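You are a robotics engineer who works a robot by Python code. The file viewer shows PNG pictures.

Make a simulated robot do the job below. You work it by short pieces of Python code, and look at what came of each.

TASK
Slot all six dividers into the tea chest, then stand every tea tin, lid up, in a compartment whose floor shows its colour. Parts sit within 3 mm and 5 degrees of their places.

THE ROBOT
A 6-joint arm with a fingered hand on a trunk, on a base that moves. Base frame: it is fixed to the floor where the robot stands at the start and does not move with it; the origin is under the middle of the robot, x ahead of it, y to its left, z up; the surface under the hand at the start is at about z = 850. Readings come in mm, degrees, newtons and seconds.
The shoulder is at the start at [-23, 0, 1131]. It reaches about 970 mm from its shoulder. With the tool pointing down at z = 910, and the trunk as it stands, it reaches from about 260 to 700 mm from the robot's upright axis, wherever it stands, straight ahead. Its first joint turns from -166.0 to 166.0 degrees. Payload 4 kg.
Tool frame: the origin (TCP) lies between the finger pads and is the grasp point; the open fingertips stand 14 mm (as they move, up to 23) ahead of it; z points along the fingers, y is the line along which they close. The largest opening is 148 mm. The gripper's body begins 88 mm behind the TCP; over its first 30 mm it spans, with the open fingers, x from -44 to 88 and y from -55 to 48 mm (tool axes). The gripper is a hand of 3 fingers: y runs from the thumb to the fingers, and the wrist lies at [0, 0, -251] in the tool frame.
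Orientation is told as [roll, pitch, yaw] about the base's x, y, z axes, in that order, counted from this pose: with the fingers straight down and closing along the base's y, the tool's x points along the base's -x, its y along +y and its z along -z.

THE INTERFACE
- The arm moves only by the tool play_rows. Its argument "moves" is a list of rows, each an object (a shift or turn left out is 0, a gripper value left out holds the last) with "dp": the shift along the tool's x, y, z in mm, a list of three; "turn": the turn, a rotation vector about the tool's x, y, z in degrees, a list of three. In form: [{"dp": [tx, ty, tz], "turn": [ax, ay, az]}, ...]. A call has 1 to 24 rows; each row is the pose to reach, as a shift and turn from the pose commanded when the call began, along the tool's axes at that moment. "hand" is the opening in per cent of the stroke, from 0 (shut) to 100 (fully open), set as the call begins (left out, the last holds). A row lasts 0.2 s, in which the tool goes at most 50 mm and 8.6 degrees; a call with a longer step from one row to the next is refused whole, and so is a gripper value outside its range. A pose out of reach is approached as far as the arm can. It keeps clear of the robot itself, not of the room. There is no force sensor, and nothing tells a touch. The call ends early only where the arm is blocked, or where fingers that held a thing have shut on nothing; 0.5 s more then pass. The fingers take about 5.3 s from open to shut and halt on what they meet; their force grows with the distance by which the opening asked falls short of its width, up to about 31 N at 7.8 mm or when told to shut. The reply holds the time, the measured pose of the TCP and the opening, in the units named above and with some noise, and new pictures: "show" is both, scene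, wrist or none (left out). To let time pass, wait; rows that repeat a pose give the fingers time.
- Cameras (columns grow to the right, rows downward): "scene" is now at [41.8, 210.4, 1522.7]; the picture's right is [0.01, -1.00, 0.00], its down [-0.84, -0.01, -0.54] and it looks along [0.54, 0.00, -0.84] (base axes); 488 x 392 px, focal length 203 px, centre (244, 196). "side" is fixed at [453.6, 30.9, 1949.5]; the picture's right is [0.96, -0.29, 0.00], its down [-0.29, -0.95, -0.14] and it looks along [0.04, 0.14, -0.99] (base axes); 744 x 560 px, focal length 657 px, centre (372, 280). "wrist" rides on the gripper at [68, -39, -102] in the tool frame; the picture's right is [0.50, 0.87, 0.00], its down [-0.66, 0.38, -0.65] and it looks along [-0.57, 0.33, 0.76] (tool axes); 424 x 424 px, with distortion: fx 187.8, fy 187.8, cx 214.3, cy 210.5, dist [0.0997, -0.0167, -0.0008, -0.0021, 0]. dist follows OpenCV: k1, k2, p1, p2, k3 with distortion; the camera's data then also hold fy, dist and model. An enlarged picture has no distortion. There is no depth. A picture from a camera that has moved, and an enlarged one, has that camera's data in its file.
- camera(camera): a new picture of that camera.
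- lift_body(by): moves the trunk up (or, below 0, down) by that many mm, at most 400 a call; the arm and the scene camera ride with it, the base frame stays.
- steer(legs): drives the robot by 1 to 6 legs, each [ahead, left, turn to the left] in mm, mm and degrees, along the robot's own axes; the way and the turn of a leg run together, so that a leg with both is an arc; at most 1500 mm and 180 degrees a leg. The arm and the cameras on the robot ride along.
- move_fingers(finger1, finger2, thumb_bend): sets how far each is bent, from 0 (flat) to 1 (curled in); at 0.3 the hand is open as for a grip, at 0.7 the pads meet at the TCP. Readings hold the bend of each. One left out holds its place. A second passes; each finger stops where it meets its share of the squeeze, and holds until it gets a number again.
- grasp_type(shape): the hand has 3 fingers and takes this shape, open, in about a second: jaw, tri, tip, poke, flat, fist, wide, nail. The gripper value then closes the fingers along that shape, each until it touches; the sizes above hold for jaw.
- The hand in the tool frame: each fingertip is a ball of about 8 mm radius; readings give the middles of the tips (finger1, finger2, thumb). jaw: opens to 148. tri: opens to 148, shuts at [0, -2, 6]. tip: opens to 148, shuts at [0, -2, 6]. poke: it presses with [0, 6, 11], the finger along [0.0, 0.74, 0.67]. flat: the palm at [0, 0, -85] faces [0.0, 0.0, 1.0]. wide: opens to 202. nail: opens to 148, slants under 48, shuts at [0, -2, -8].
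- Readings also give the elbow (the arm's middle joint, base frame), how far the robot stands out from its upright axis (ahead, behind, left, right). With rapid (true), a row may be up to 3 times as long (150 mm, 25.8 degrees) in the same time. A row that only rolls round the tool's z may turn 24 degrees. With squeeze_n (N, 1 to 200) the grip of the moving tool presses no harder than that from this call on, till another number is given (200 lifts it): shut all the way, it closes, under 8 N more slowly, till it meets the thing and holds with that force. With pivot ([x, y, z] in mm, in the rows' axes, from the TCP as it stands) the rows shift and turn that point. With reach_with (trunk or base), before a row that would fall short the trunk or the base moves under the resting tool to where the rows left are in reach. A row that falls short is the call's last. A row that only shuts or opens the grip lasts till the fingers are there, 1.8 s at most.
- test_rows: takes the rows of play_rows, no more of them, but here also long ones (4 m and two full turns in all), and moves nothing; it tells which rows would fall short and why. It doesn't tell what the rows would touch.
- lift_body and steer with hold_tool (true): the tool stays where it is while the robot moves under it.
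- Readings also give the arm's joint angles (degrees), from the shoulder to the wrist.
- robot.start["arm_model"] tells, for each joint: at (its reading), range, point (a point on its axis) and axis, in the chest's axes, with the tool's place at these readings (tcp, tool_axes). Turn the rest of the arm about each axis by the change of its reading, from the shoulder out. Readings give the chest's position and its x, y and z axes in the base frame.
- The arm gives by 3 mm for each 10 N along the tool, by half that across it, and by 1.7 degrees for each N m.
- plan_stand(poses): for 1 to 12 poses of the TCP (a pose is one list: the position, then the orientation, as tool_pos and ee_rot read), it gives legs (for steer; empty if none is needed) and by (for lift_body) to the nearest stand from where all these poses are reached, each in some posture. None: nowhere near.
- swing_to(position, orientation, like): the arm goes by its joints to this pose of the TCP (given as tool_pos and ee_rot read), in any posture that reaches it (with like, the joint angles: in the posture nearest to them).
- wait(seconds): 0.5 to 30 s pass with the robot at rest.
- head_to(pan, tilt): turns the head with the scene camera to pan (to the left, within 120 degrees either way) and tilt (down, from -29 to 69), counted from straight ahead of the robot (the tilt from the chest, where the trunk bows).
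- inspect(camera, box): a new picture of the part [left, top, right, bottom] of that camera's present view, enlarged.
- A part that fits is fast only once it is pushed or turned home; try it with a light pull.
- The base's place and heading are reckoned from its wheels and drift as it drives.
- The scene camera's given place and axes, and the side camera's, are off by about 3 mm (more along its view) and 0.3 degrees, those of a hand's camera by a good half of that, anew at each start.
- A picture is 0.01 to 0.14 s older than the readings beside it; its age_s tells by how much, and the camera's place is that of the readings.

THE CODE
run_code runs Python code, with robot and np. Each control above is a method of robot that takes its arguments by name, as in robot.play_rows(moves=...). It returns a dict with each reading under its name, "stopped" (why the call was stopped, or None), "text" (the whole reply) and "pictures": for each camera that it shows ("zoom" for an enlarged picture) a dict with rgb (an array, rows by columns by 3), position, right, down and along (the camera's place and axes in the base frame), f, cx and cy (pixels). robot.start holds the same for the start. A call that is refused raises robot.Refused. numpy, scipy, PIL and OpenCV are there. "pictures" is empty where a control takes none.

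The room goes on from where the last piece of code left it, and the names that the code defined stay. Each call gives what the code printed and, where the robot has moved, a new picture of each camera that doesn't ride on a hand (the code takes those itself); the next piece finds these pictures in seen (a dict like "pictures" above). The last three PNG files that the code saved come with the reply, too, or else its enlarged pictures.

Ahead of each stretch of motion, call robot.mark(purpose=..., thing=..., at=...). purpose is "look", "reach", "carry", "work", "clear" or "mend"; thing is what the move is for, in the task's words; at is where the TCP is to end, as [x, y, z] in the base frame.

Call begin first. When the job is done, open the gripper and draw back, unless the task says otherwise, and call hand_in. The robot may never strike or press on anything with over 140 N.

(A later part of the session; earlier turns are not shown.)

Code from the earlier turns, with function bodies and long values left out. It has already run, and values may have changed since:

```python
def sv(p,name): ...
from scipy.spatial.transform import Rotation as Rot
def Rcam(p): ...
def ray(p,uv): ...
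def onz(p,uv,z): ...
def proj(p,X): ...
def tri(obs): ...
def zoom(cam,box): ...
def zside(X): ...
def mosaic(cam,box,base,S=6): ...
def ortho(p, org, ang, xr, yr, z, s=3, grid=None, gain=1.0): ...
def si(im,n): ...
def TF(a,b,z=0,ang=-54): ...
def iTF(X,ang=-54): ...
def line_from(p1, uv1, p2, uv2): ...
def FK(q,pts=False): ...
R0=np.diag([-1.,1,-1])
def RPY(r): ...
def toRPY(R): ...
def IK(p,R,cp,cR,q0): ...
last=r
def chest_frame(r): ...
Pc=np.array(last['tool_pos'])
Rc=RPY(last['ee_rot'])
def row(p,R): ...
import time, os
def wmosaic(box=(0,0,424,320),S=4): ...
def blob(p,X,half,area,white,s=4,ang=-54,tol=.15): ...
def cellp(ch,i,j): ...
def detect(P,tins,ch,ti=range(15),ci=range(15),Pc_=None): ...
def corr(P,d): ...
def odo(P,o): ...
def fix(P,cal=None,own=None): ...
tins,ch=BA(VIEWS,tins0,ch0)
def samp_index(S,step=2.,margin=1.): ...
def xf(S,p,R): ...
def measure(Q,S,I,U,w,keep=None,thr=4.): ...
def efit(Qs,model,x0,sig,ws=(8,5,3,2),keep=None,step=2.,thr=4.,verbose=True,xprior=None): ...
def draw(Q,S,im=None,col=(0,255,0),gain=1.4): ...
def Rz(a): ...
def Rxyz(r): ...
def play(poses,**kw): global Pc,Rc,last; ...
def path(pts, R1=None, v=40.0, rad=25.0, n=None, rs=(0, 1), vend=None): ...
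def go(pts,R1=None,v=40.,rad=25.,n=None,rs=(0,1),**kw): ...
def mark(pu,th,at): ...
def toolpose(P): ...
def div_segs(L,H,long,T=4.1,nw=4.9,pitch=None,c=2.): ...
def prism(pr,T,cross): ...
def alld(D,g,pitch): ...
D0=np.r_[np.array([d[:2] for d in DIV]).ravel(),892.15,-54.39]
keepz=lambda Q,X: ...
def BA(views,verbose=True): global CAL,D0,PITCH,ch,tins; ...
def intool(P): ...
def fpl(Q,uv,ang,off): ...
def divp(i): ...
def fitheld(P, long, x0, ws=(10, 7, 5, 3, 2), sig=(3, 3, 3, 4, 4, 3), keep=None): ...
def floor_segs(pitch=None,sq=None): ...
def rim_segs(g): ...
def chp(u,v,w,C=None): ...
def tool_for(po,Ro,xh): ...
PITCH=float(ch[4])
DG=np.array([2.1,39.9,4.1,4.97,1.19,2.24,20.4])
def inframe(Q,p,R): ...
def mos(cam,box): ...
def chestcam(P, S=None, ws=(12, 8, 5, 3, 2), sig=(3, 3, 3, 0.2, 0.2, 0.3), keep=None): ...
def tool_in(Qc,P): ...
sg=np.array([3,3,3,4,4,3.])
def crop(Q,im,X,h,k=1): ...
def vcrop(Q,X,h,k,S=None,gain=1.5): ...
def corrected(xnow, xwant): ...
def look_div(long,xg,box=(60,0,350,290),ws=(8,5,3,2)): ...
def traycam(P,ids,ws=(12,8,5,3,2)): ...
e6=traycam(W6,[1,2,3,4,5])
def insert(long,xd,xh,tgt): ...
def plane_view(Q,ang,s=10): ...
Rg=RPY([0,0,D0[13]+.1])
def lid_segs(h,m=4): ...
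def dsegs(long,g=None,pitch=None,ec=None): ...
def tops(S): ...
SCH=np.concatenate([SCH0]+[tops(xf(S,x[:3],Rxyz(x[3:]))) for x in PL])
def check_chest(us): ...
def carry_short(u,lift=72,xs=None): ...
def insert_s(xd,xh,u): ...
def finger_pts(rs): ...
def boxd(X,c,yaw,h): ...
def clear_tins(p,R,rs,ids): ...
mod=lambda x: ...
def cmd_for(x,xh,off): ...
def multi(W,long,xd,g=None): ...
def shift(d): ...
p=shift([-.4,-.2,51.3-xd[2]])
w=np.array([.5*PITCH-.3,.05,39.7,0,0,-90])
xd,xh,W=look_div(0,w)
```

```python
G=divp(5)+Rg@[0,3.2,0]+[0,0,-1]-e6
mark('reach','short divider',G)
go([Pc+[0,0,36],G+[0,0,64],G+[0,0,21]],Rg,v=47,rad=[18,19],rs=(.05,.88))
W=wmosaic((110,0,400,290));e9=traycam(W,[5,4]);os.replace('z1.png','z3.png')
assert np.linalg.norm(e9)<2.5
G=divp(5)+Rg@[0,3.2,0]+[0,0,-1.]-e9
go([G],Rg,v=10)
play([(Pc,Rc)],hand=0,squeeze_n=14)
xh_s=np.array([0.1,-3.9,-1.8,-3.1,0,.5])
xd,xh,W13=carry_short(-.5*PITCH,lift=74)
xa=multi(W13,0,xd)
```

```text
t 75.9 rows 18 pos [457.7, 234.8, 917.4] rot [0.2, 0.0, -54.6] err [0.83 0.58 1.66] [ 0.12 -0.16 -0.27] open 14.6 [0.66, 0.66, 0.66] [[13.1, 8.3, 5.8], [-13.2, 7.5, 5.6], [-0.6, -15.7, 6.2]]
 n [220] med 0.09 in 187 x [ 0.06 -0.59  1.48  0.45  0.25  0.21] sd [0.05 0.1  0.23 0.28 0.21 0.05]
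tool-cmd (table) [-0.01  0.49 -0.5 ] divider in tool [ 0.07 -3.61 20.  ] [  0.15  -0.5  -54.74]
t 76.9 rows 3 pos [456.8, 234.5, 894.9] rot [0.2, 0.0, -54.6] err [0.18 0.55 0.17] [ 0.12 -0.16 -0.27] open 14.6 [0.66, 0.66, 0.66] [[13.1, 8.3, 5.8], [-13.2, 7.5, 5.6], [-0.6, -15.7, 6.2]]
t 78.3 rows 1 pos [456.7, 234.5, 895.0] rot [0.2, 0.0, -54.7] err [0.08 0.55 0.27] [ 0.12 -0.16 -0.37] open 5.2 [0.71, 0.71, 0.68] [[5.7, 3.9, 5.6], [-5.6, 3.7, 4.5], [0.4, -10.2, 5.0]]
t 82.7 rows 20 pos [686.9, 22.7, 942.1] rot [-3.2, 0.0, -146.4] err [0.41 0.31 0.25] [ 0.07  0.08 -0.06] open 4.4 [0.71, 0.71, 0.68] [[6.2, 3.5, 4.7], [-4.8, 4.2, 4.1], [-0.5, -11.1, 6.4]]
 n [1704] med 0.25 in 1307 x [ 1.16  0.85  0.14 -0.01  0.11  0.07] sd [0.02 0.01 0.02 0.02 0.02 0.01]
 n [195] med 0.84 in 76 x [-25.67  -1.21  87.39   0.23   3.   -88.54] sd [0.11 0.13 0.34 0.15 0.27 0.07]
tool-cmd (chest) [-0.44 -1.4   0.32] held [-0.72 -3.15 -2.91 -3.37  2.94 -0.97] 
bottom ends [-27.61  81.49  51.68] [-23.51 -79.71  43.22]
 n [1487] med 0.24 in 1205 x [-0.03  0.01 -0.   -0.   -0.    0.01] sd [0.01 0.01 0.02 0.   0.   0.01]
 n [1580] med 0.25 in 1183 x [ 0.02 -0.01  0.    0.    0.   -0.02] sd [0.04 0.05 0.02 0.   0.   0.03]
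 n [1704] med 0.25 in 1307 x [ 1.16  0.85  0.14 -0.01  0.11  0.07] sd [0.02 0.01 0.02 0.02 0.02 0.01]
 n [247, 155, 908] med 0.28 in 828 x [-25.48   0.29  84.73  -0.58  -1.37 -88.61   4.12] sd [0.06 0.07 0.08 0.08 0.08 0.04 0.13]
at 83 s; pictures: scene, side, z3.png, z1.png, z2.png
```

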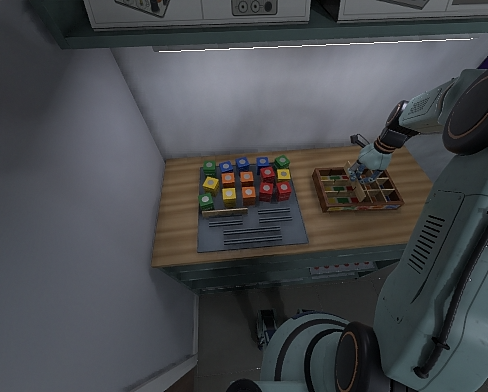

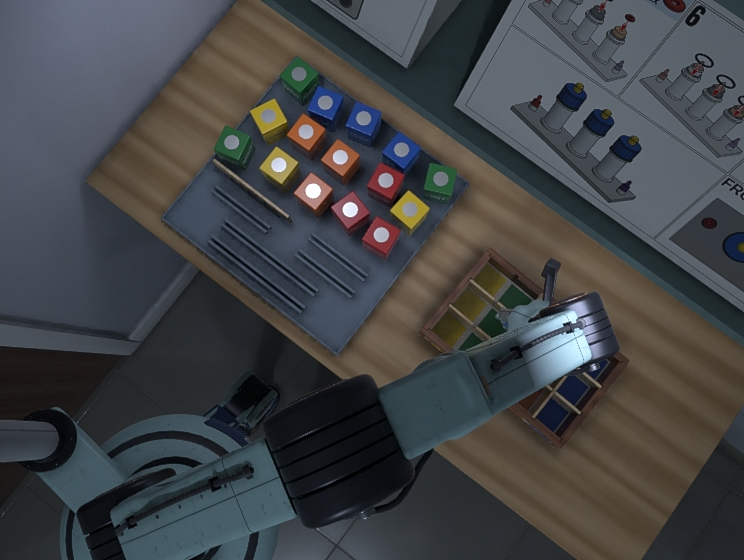

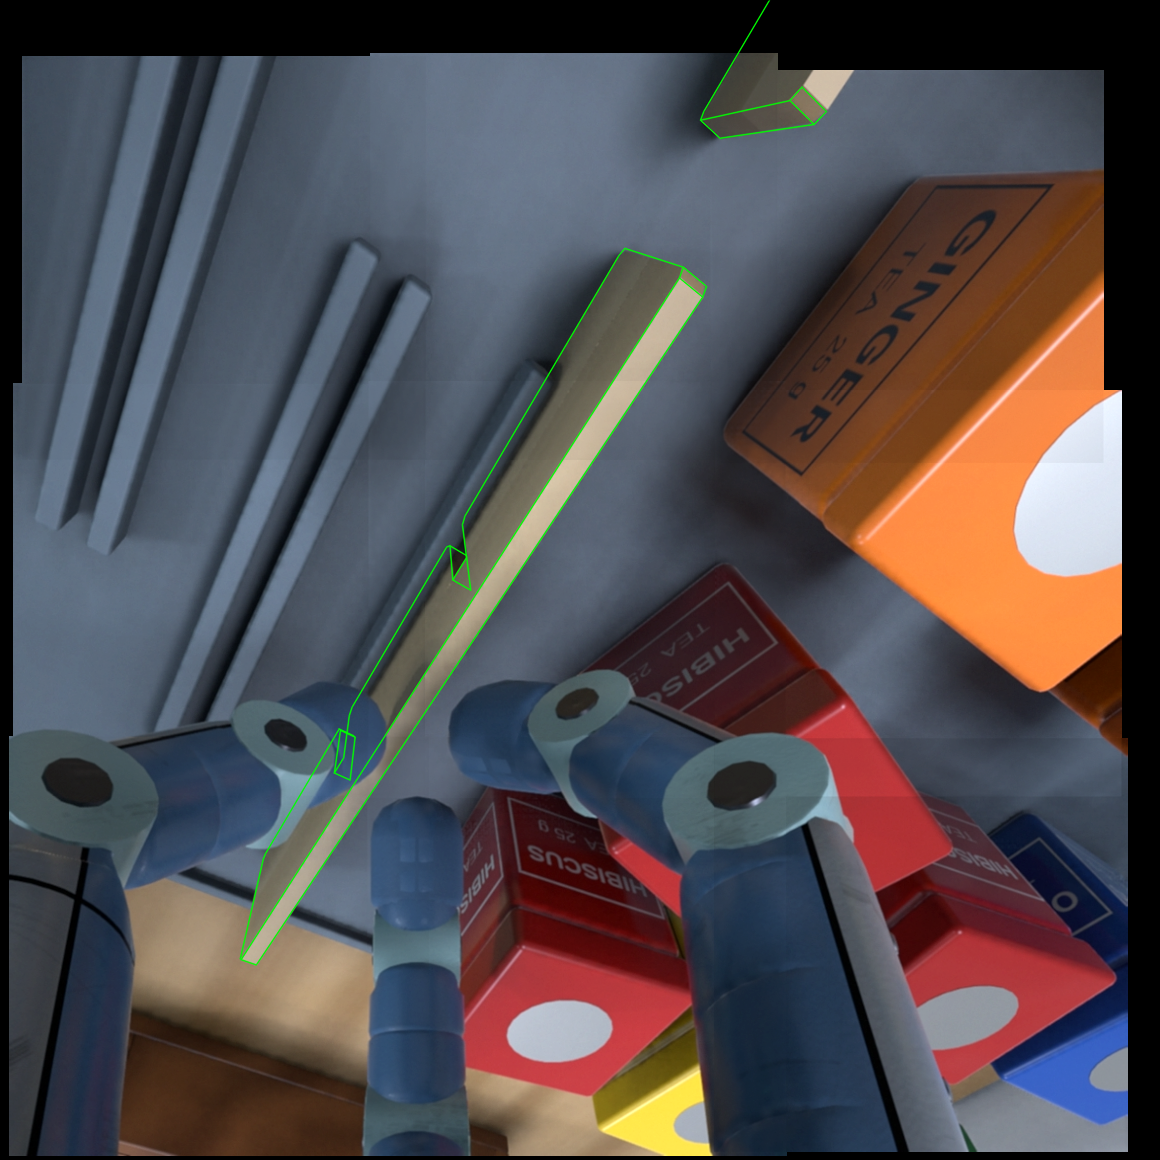

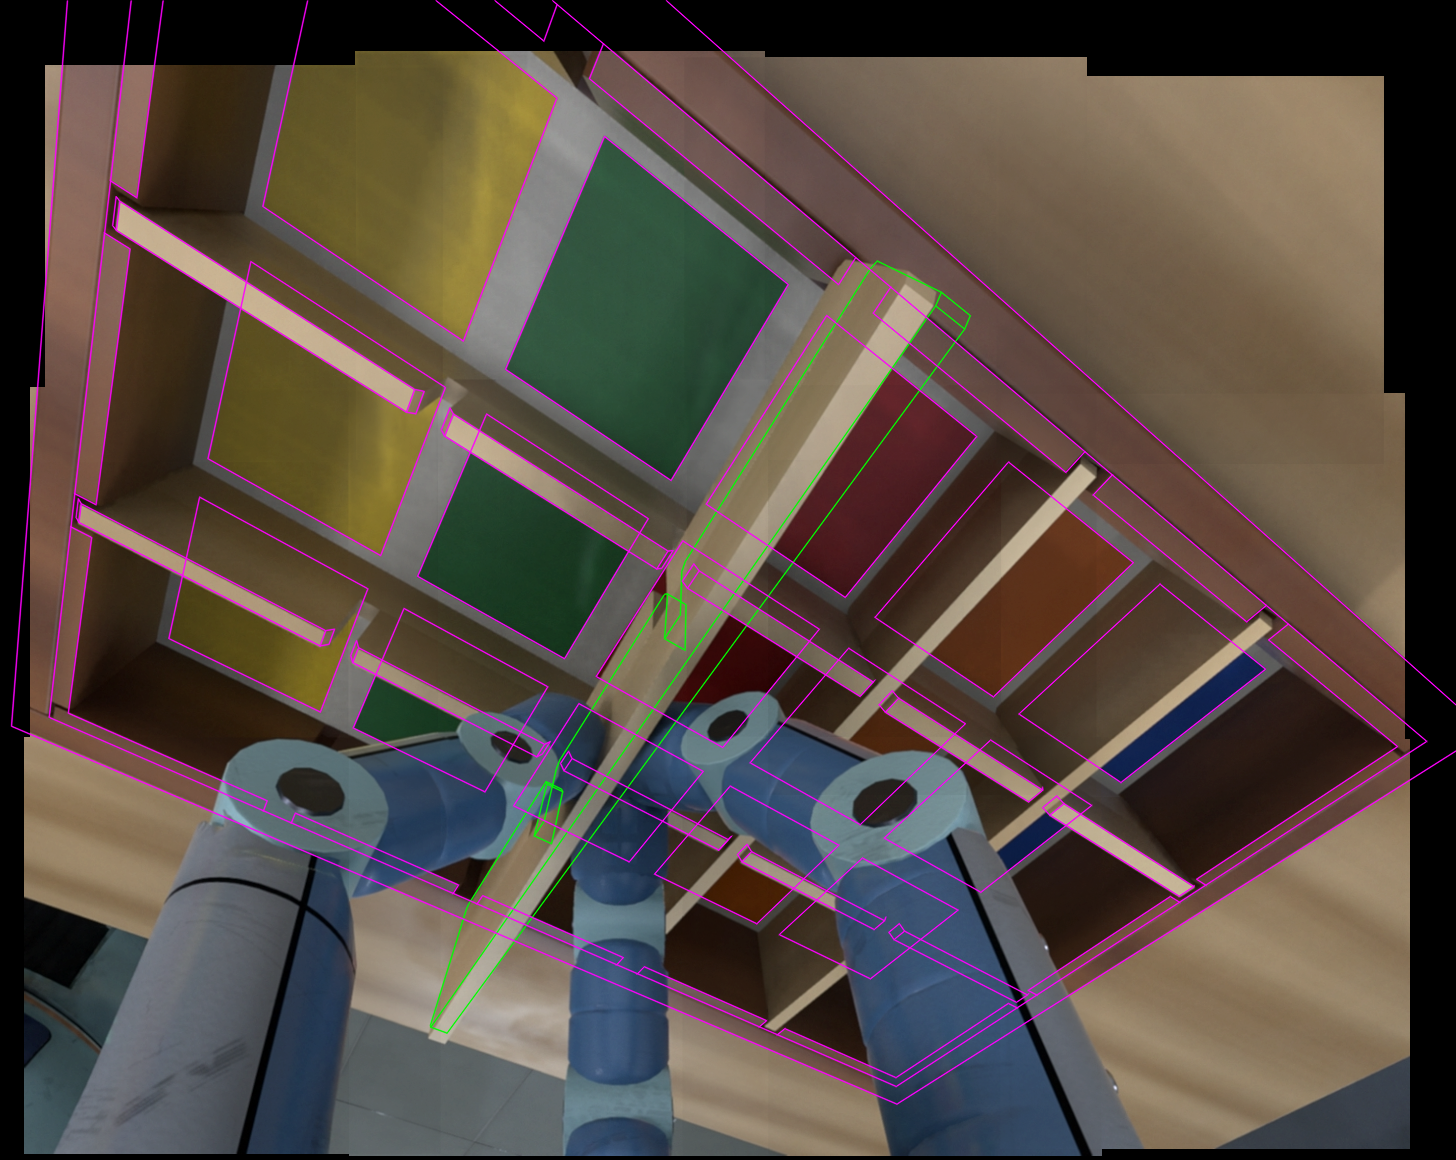

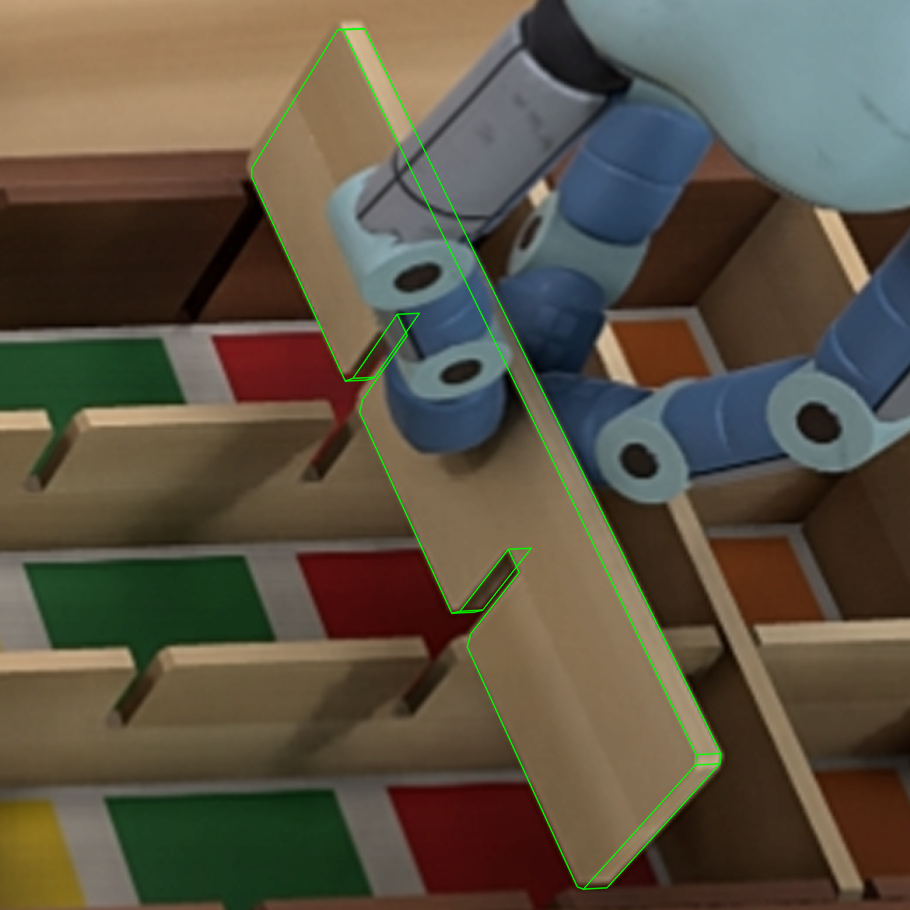

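```python
def mfit(Qs,mod,xg,sig,ws,starts,step=1.,good=1e9,**kw):
    best=None
    for d in starts:
        x=efit(Qs,mod,np.array(xg)+d,sig,ws=ws,step=step,verbose=False,xprior=xg,**kw)
        if best is None or efit.score>best[0]: best=(efit.score,x)
        if best[0]>good: break
    return efit(Qs,mod,best[1],sig,ws=(3,2),step=step,xprior=xg,**kw)
def look_div(long,xg,box=(60,0,350,290),ws=(8,5,3,2),W=None):
    W=W or wmosaic(box);Qw,xc=chestcam(W);S=dsegs(long);mod=lambda x:xf(S,x[:3],Rxyz(x[3:]))
    x=mfit([Qw],mod,xg,sg,ws,[np.array([a,0,0,0,0,y]) for a in (0,-1.2,1.2) for y in (0,1.5,-1.5,3,-3)],good=430)
    pt,Rt=tool_in(Qw,W);xh=np.r_[Rt.T@(x[:3]-pt),Rot.from_matrix(Rt.T@Rxyz(x[3:])@R0).as_euler('xyz',degrees=True)]
    L=((5 if long else 3)*PITCH+DG[0])/2
    print('tool-cmd (chest)',pt-Rz(ch[3]).T@(Pc-ch[:3]),'held',xh,'\nbottom ends',x[:3]+Rxyz(x[3:])@[-L,0,-40],x[:3]+Rxyz(x[3:])@[L,0,-40])
    im=draw(Qw,mod(x));im=draw(Qw,SCH,im,(255,0,255));si(im,'z1.png')
    return x,xh,W
xd,xh,W13=look_div(0,np.array([-26.4,0,86,0,0,-88.]),W=W13);xa=multi(W13,0,xd)
```

```text
n [1704] med 0.25 in 1307 x [ 1.16  0.85  0.14 -0.01  0.11  0.07] sd [0.02 0.01 0.02 0.02 0.02 0.01]
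 n [553] med 0.11 in 526 x [-27.01  -1.03  86.41  -0.29   0.08 -87.46] sd [0.03 0.04 0.13 0.04 0.08 0.02]
tool-cmd (chest) [-0.44 -1.4   0.32] held [-0.52 -4.44 -1.86 -2.85 -0.04 -1.89] 
bottom ends [-30.79  79.67  46.52] [-23.64 -81.64  46.3 ]
 n [1487] med 0.24 in 1214 x [-0.03  0.01 -0.   -0.   -0.    0.01] sd [0.01 0.01 0.02 0.   0.   0.01]
 n [1580] med 0.26 in 1186 x [ 0.01 -0.01  0.    0.    0.   -0.02] sd [0.04 0.05 0.02 0.   0.   0.03]
 n [1704] med 0.25 in 1307 x [ 1.16  0.85  0.14 -0.01  0.11  0.07] sd [0.02 0.01 0.02 0.02 0.02 0.01]
 n [788, 175, 965] med 0.15 in 1692 x [-27.1   -0.98  86.76  -0.23   0.07 -87.46   2.64] sd [0.02 0.03 0.05 0.03 0.05 0.02 0.07]
at 83 s; pictures: z1.png, z2.png
```

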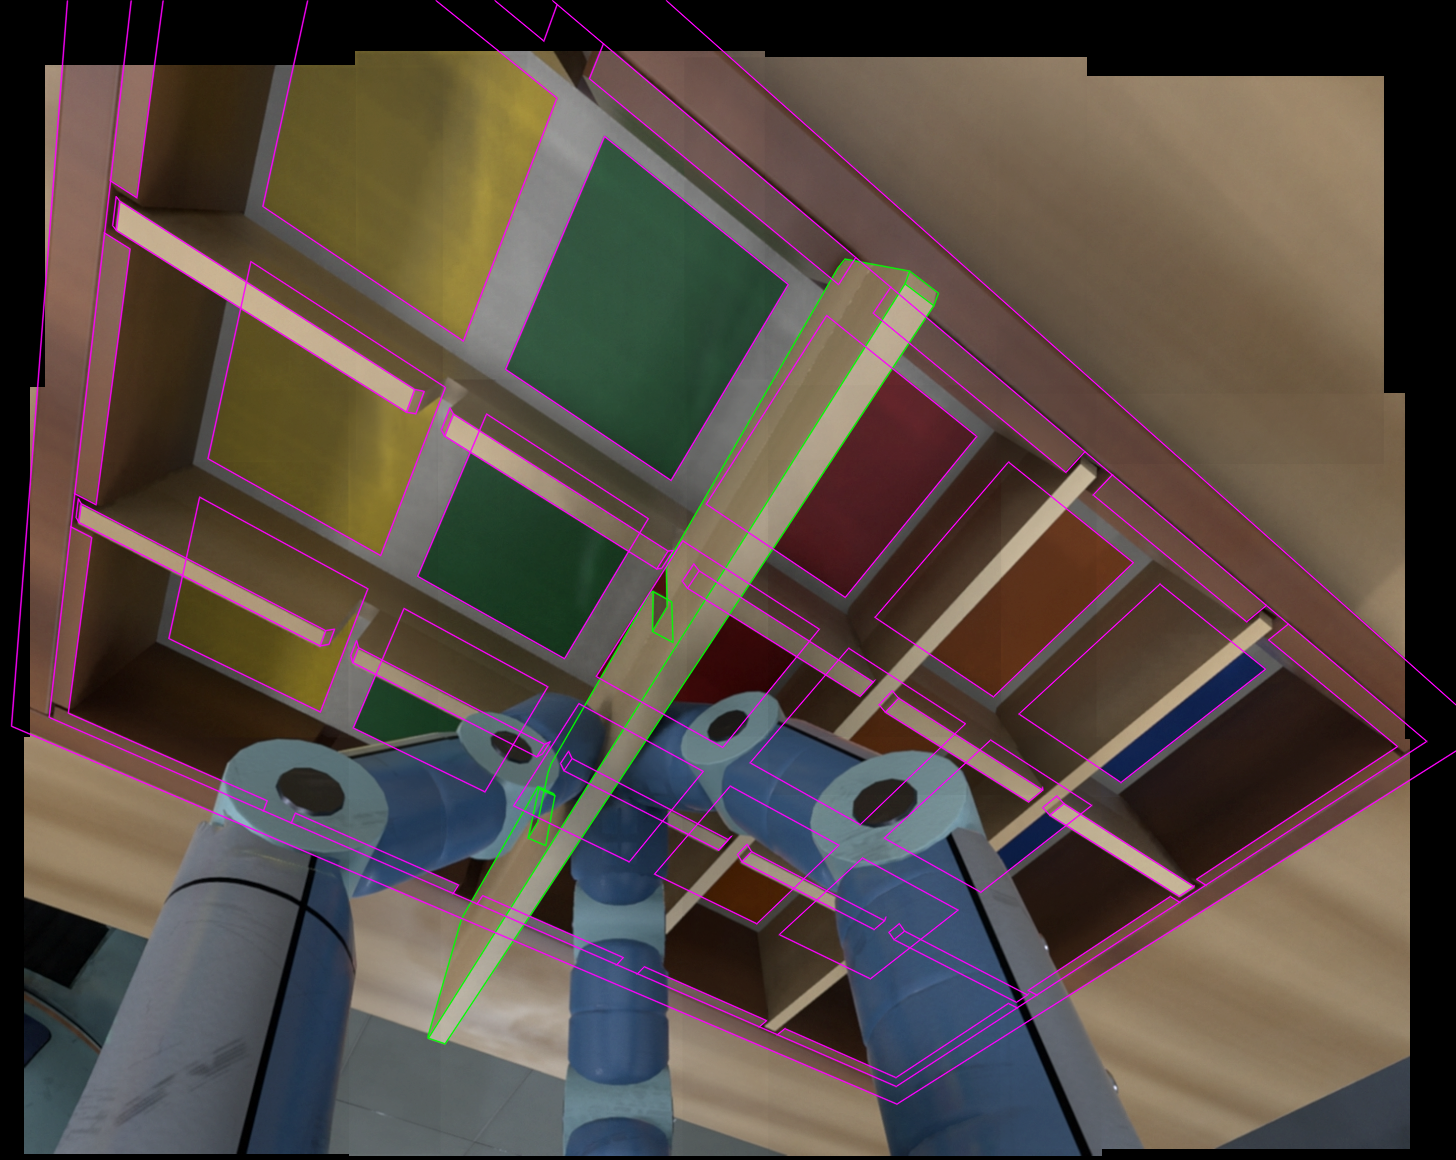

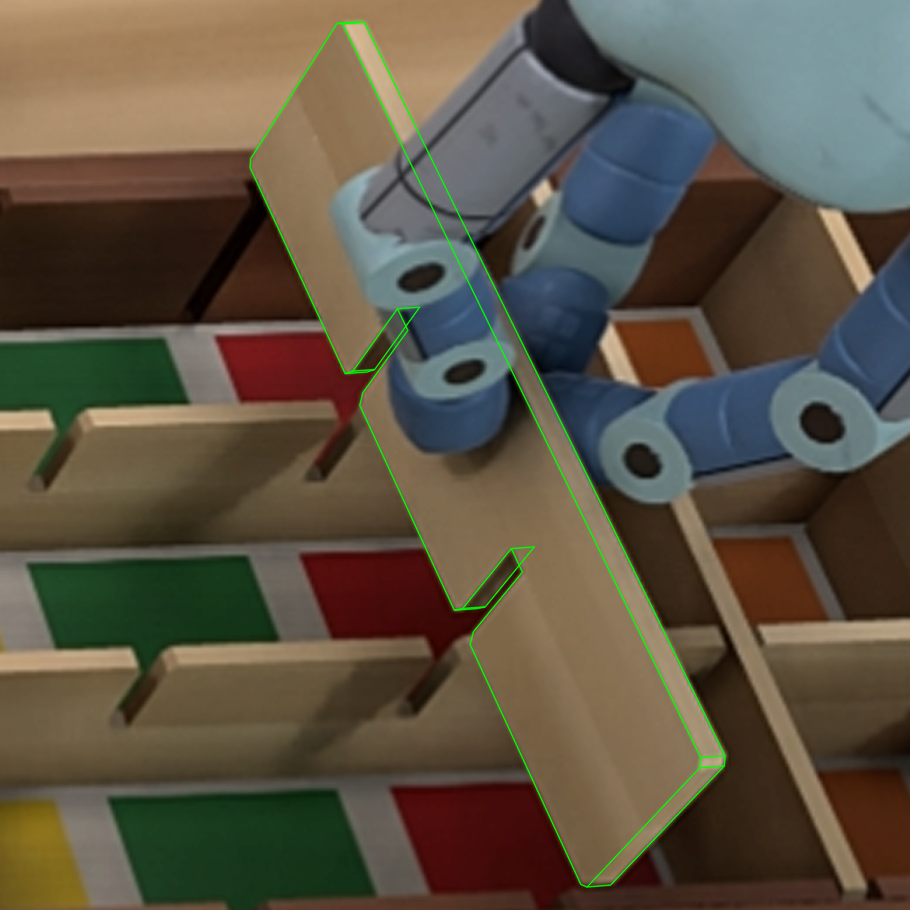

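```python
def insert_s(xd,xh,u,extra=0.):
    w=np.array([u-.15,0,81.3,0,0,-90.]);p,R=corrected(xd,w);go([p],R,n=2)
    x1,h1,W=look_div(0,w)
    b=x1[:3]+Rxyz(x1[3:])@[0,0,-40];e=w[:2]-b[:2]
    if efit.score<400 or abs(e).max()>1.3 or abs(x1[5]+90)>.7: print('OFF at mouth');return x1,h1,False
    e*=.7;play([(shift([e[0],e[1],z]),Rc) for z in (-.8,-3.2,-6)])
    x2,h2,W=look_div(0,x1+[e[0],e[1],-6,0,0,0])
    if abs(x2[2]-x1[2]+6)>1.3 or abs(h2[4]-h1[4])>.7: print('NOT FREE');return x2,h2,False
    e=(w[:2]-x2[:2])*.6;zt=39.7+2.4-h1[2]+extra
    go([shift([e[0],e[1],zt-x2[2]])],n=8)
    w[2]=zt;x3,h3,W=look_div(0,w)
    if last['tool_pos'][2]-Pc[2]>3 or abs(x3[4])>1.5 or x3[2]>zt+3: print('HELD UP');return x3,h3,False
    mark('clear','short divider',Pc+[0,0,20])
    play([(Pc+[0,0,z],Rc) for z in (.5,3,5.5,9,14,20)],hand=10)
    return x3,h3,True
xd,xh,ok=insert_s(xa[:6],xh,-.5*PITCH);print(ok)
if ok: _=check_chest([1.5,.5,-.5])
```

```text
t 83.5 rows 2 pos [688.4, 21.6, 936.4] rot [-2.9, 0.0, -148.9] err [ 0.95 -0.69  0.  ] [ 0.04 -0.01 -0.02] open 4.3 [0.71, 0.71, 0.68] [[6.2, 3.5, 4.7], [-4.8, 4.2, 4.1], [-0.5, -11.1, 6.4]]
 n [1421] med 0.26 in 1076 x [ 0.73  1.73  1.22 -0.    0.13  0.07] sd [0.02 0.01 0.02 0.02 0.02 0.01]
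 n [551] med 0.12 in 524 x [-25.96   0.26  80.54  -0.14  -0.1  -90.19] sd [0.04 0.04 0.16 0.05 0.08 0.02]
tool-cmd (chest) [ 0.05 -1.13  0.02] held [-0.45 -4.45 -1.77 -2.6  -0.18 -1.68] 
bottom ends [-25.8   80.92  40.4 ] [-26.33 -80.54  40.69]
t 84.5 rows 3 pos [687.7, 22.0, 930.8] rot [-2.9, 0.0, -148.9] err [ 0.56 -0.53  0.4 ] [ 0.04 -0.01 -0.02] open 4.3 [0.7, 0.71, 0.68] [[7.3, 3.1, 4.9], [-4.8, 4.2, 4.1], [-0.5, -11.1, 6.4]]
 n [1337] med 0.26 in 1010 x [0.54 0.44 1.13 0.04 0.16 0.09] sd [0.02 0.01 0.02 0.02 0.02 0.01]
 n [548] med 0.11 in 518 x [-27.02  -0.14  74.3   -0.08  -0.24 -89.99] sd [0.04 0.04 0.13 0.05 0.08 0.02]
tool-cmd (chest) [-0.62 -1.43 -0.34] held [-0.41 -4.47 -1.89 -2.67 -0.3  -1.84] 
bottom ends [-27.09  80.42  33.96] [-27.06 -81.04  34.65]
t 86.4 rows 8 pos [687.2, 21.3, 899.7] rot [-2.9, 0.0, -148.9] err [-0.15 -1.06 -0.26] [ 0.04 -0.01 -0.02] open 4.0 [0.7, 0.71, 0.68] [[7.3, 3.1, 4.9], [-4.8, 4.2, 4.1], [-0.5, -11.1, 6.4]]
 n [963] med 0.31 in 717 x [ 1.1   0.59  0.23 -0.11  0.09  0.06] sd [0.02 0.02 0.03 0.02 0.02 0.01]
 n [436] med 0.20 in 393 x [-26.68   0.14  45.    -0.11   0.5  -89.88] sd [0.07 0.06 0.26 0.09 0.17 0.04]
tool-cmd (chest) [-0.43 -1.14  0.49] held [-0.51 -4.58 -2.18 -2.69  0.33 -2.  ] 
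bottom ends [-26.92  81.22   5.7 ] [-26.58 -80.24   4.29]
t 88.7 rows 6 pos [689.1, 23.8, 919.9] rot [-2.9, 0.0, -148.9] err [ 1.75  1.44 -0.06] [ 0.04 -0.01 -0.02] open 13.2 [0.66, 0.67, 0.67] [[12.7, 5.9, 6.2], [-12.5, 6.5, 6.0], [0.2, -15.6, 6.0]]
True
 n [1523] med 0.25 in 1221 x [-0.03  0.   -0.   -0.   -0.    0.01] sd [0.01 0.01 0.02 0.   0.   0.01]
 n [1576] med 0.25 in 1162 x [ 0.03 -0.02  0.    0.    0.   -0.01] sd [0.04 0.05 0.02 0.   0.   0.03]
 n [315, 444] med 0.12 in 648 x [-0.2  26.09 40.18  0.01 -0.06 -0.01] sd [0.06 0.03 0.1  0.11 0.06 0.02]
 n [371, 555] med 0.14 in 867 x [ -0.6  -26.77  40.06   0.02  -0.06  -0.01] sd [0.07 0.03 0.08 0.11 0.06 0.02]
 n [264, 237] med 0.13 in 422 x [ 79.15  -0.29  39.77   0.01  -0.04 -90.11] sd [0.05 0.12 0.13 0.11 0.17 0.06]
 n [33, 268] med 0.08 in 254 x [ 25.66  -0.66  40.15   0.    -1.07 -90.86] sd [0.24 0.42 0.33 0.1  0.31 0.24]
 n [67, 266] med 0.18 in 241 x [-26.33   0.48  38.69   0.01   0.06 -89.89] sd [0.14 0.2  0.23 0.1  0.18 0.12]
at 89 s; pictures: scene, side, z1.png, z2.png
```

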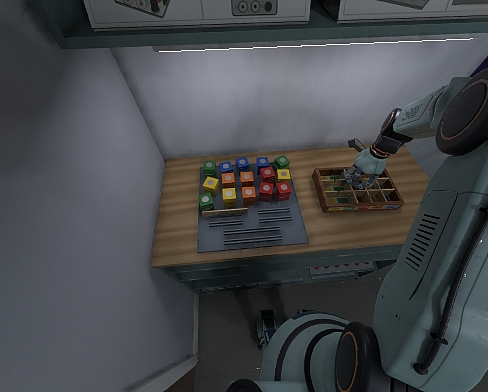

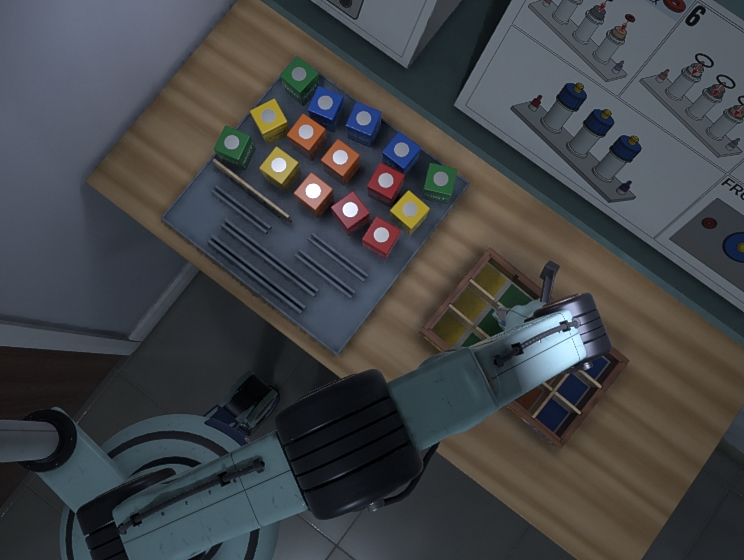

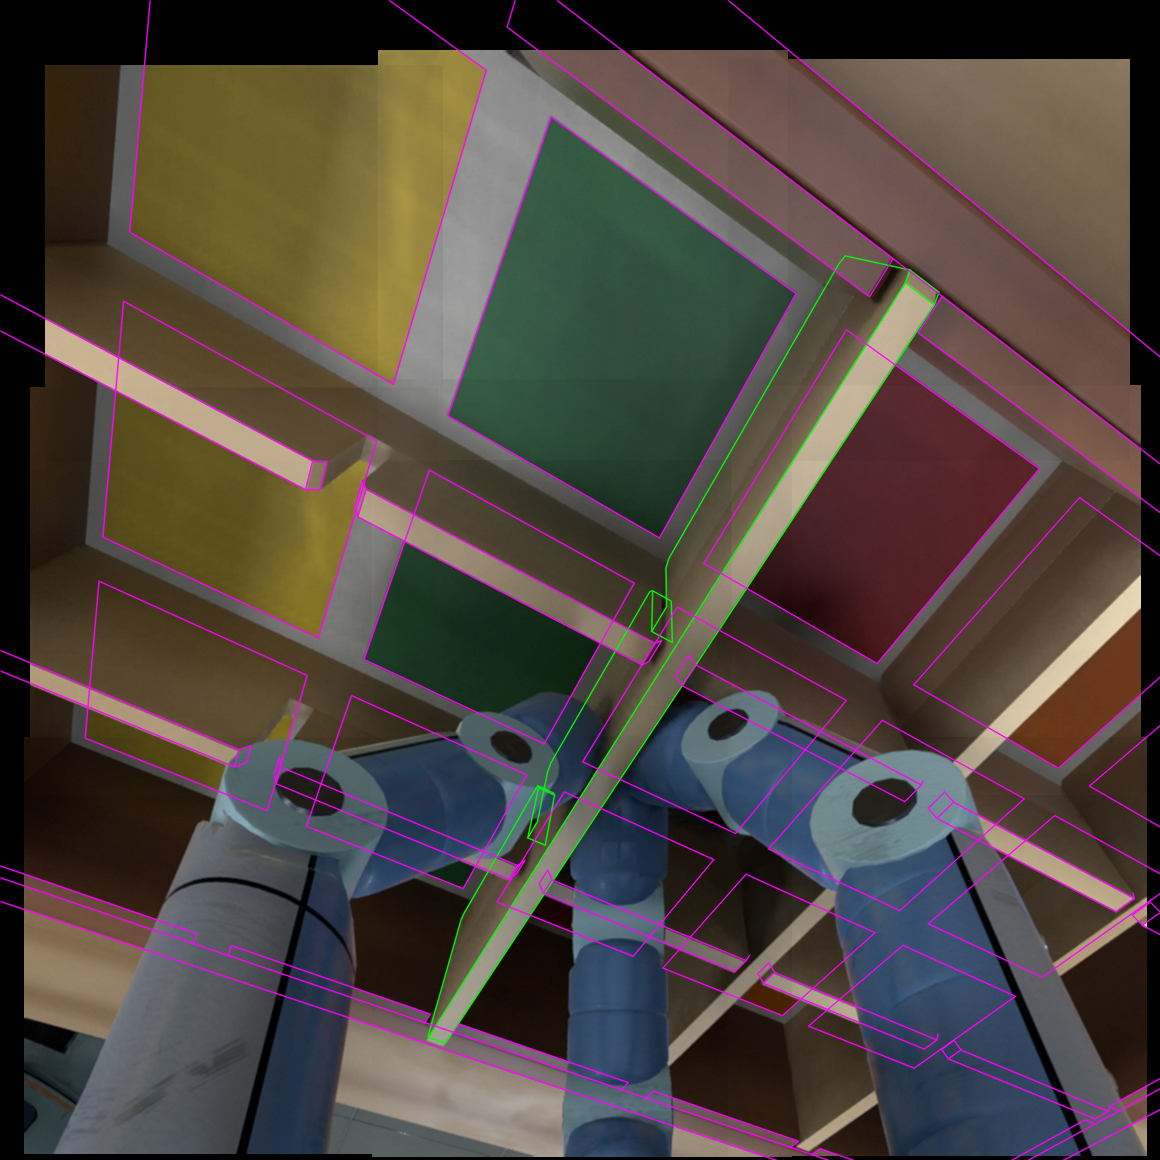

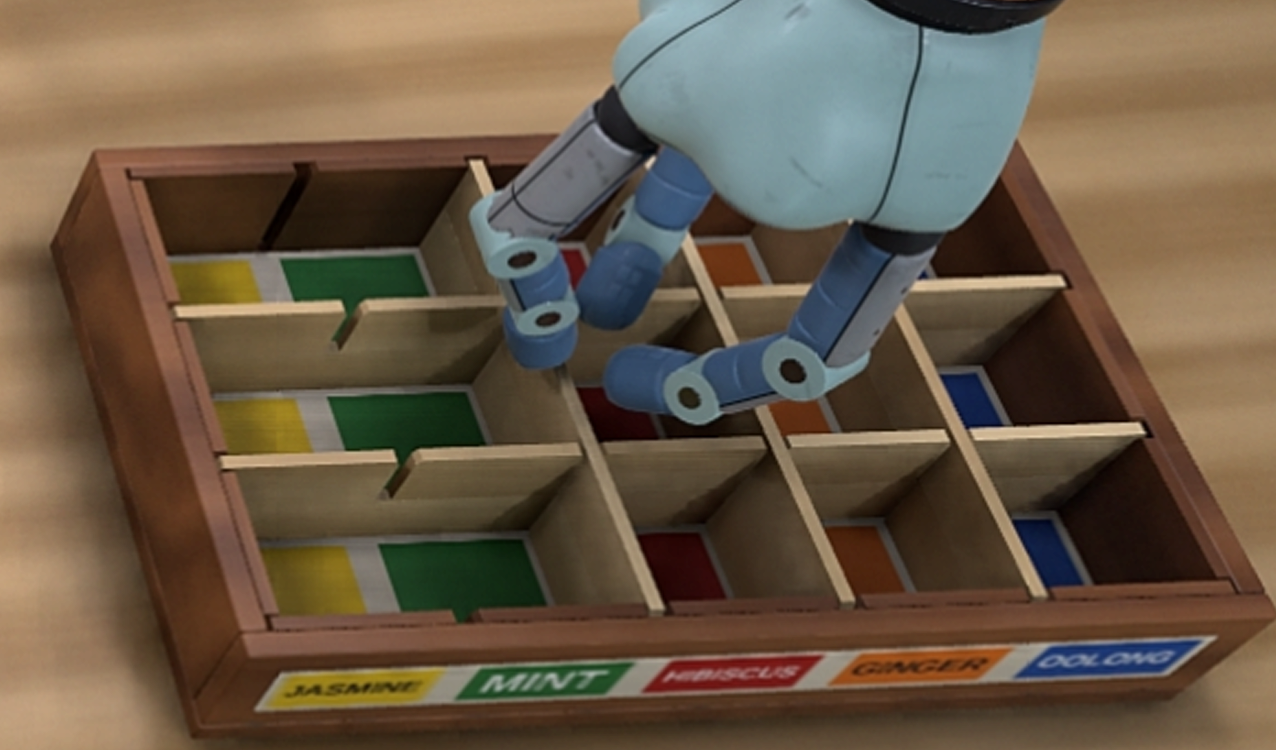

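```python
for off in (4,6,8):
    for tilt in (4,6,8):
        R=RPY([tilt,0,D0[13]]);c=divp(4)+TF(off,0,-6,D0[13]);p=c-R@[0,-3.2,5.5]
        print(off,tilt,np.min([clear_tins(p+[0,0,z],R,[14.3,14.3,15.6],[10,11]) for z in (0,5,10,20)],0))
```

```text
4 4 [0.32 2.19]
4 6 [0.86 2.82]
4 8 [1.28 3.44]
6 4 [2.03 2.23]
6 6 [2.5  2.85]
6 8 [3.09 3.47]
8 4 [3.82 2.26]
8 6 [4.23 2.88]
8 8 [4.74 3.5 ]
at 89 s; pictures: none, as the robot has not moved
```

```python
Rg4=RPY([5,0,D0[13]+.1]);c=divp(4)+TF(6,0,-6.3,D0[13]);G4=c-Rg4@[0,-3.0,5.5];eg=TF(.7,.5,-.7)
mark('reach','short divider',G4)
go([Pc+[0,0,38],G4-eg+[0,0,66],G4-eg+[0,0,28]],Rg4,v=47,rad=[18,19],rs=(.05,.88))
W=wmosaic((110,0,400,290));e9=traycam(W,[4])
```

```text
t 93.0 rows 19 pos [354.6, 375.6, 923.6] rot [4.9, 0.0, -54.5] err [-0.14  0.43  0.23] [-0.06  0.08 -0.17] open 13.3 [0.66, 0.66, 0.67] [[12.2, 8.0, 6.4], [-12.9, 6.7, 5.5], [0.2, -15.6, 6.0]]
 n [173] med 0.11 in 163 x [ 0.55 -0.43  1.11  0.06  0.04  0.08] sd [0.05 0.11 0.25 0.25 0.2  0.06]
tool-cmd (table) [ 0.83 -0.4  -0.45] divider in tool [ 6.16 -3.93 27.45] [  4.81  -0.07 -54.54]
at 93 s; pictures: scene, side, z1.png
```

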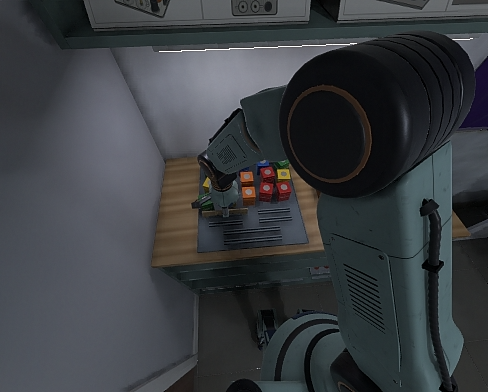

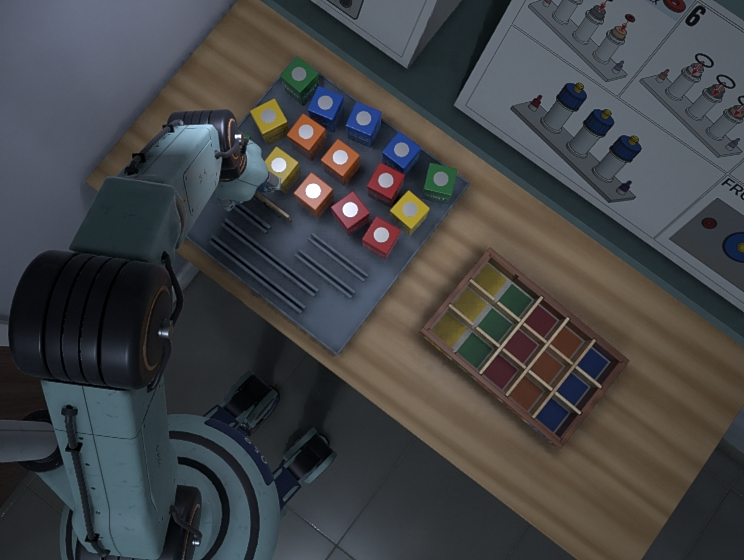

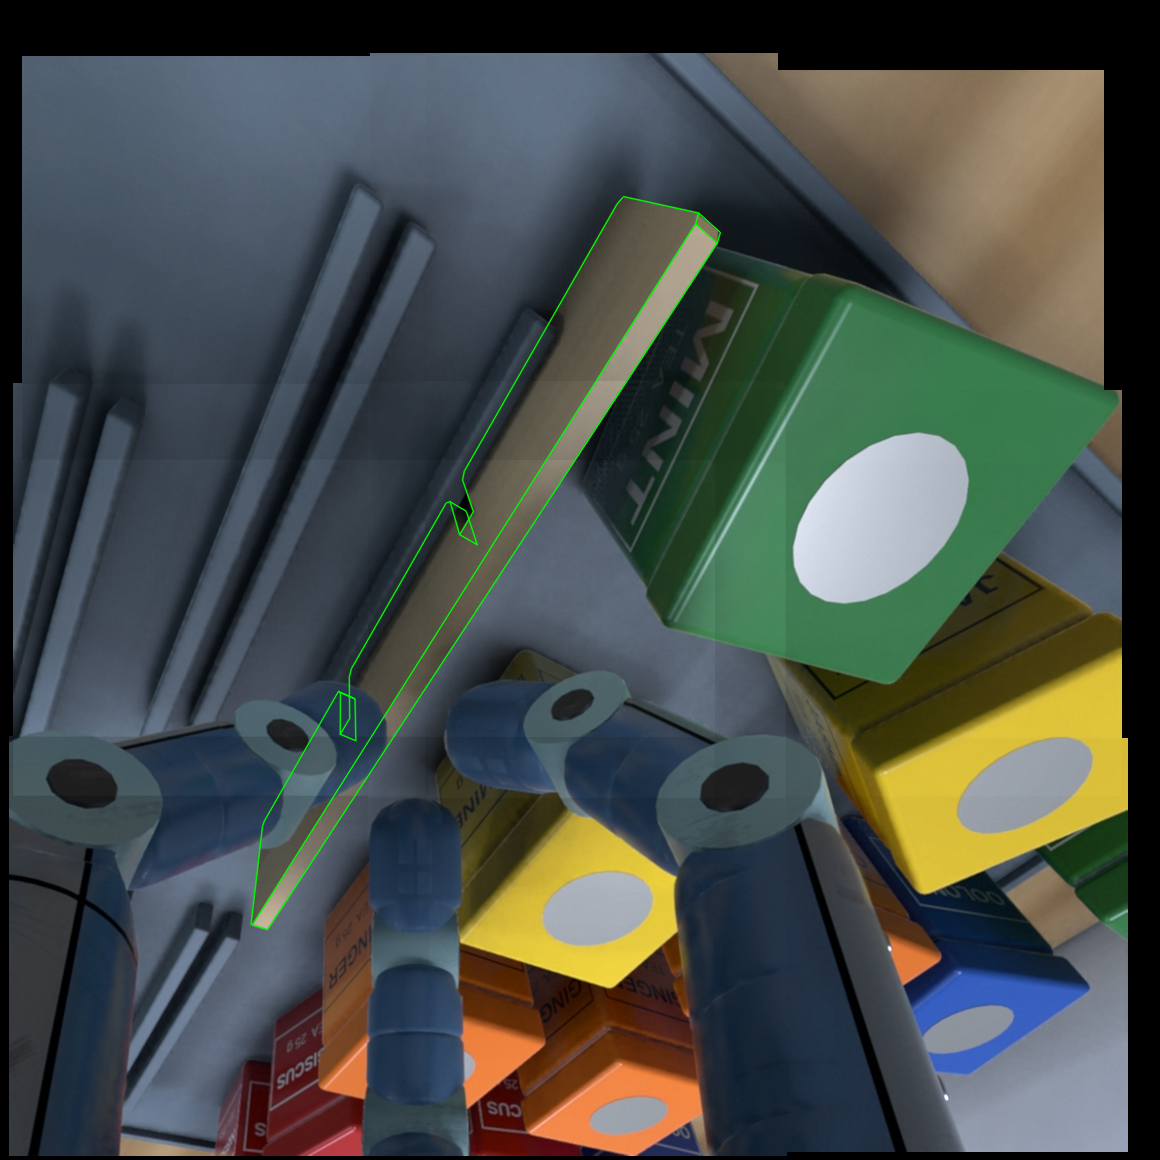

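```python
go([G4-(e9+eg)/2],Rg4,v=10)
play([(Pc,Rc)],hand=0,squeeze_n=14)
xd,xh,W14=carry_short(-1.5*PITCH,lift=76,xs=np.array([6,-3.7,-1.5,1.5,0,0]))
xa=multi(W14,0,xd)
```

```text
t 94.2 rows 4 pos [354.8, 375.4, 894.9] rot [4.9, 0.0, -54.6] err [-0.26 -0.09 -0.35] [-0.06  0.08 -0.27] open 13.3 [0.66, 0.66, 0.67] [[12.2, 8.0, 6.4], [-12.9, 6.7, 5.5], [0.2, -15.6, 6.0]]
t 95.6 rows 1 pos [354.5, 375.1, 895.1] rot [4.8, 0.0, -54.4] err [-0.56 -0.39 -0.15] [-0.12  0.16 -0.07] open 1.8 [0.71, 0.7, 0.68] [[4.9, 4.3, 5.6], [-6.1, 3.6, 6.5], [-0.2, -10.6, 5.6]]
t 100.0 rows 20 pos [653.5, 63.0, 942.6] rot [1.5, 0.0, -146.6] err [ 0.82 -0.54  0.15] [-0.   -0.    0.24] open 1.8 [0.71, 0.7, 0.68] [[4.9, 4.3, 5.6], [-6.2, 3.7, 5.5], [-0.2, -10.6, 5.6]]
 n [1490] med 0.28 in 1161 x [ 1.32  1.3   0.72  0.02  0.02 -0.  ] sd [0.02 0.01 0.03 0.02 0.02 0.01]
 n [534] med 0.13 in 491 x [-79.06  -0.11  85.44   1.38  -1.02 -90.22] sd [0.05 0.05 0.13 0.05 0.09 0.03]
tool-cmd (chest) [-0.31 -0.99 -0.54] held [ 5.88 -3.51 -1.5   0.39 -0.99  0.43] 
bottom ends [-77.8   79.9   44.03] [-78.41 -81.55  46.89]
 n [1512] med 0.25 in 1214 x [-0.02  0.01 -0.   -0.   -0.    0.02] sd [0.02 0.02 0.02 0.   0.   0.01]
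 n [1624] med 0.29 in 1211 x [ 0.07  0.02  0.    0.   -0.    0.01] sd [0.04 0.04 0.03 0.   0.   0.02]
 n [1490] med 0.28 in 1161 x [ 1.32  1.3   0.72  0.02  0.02 -0.  ] sd [0.02 0.01 0.03 0.02 0.02 0.01]
 n [756, 140, 887] med 0.17 in 1486 x [-79.24  -0.05  85.91   1.47  -0.92 -90.17   2.44] sd [0.03 0.04 0.07 0.03 0.06 0.02 0.08]
at 100 s; pictures: scene, side, z1.png, z2.png
```

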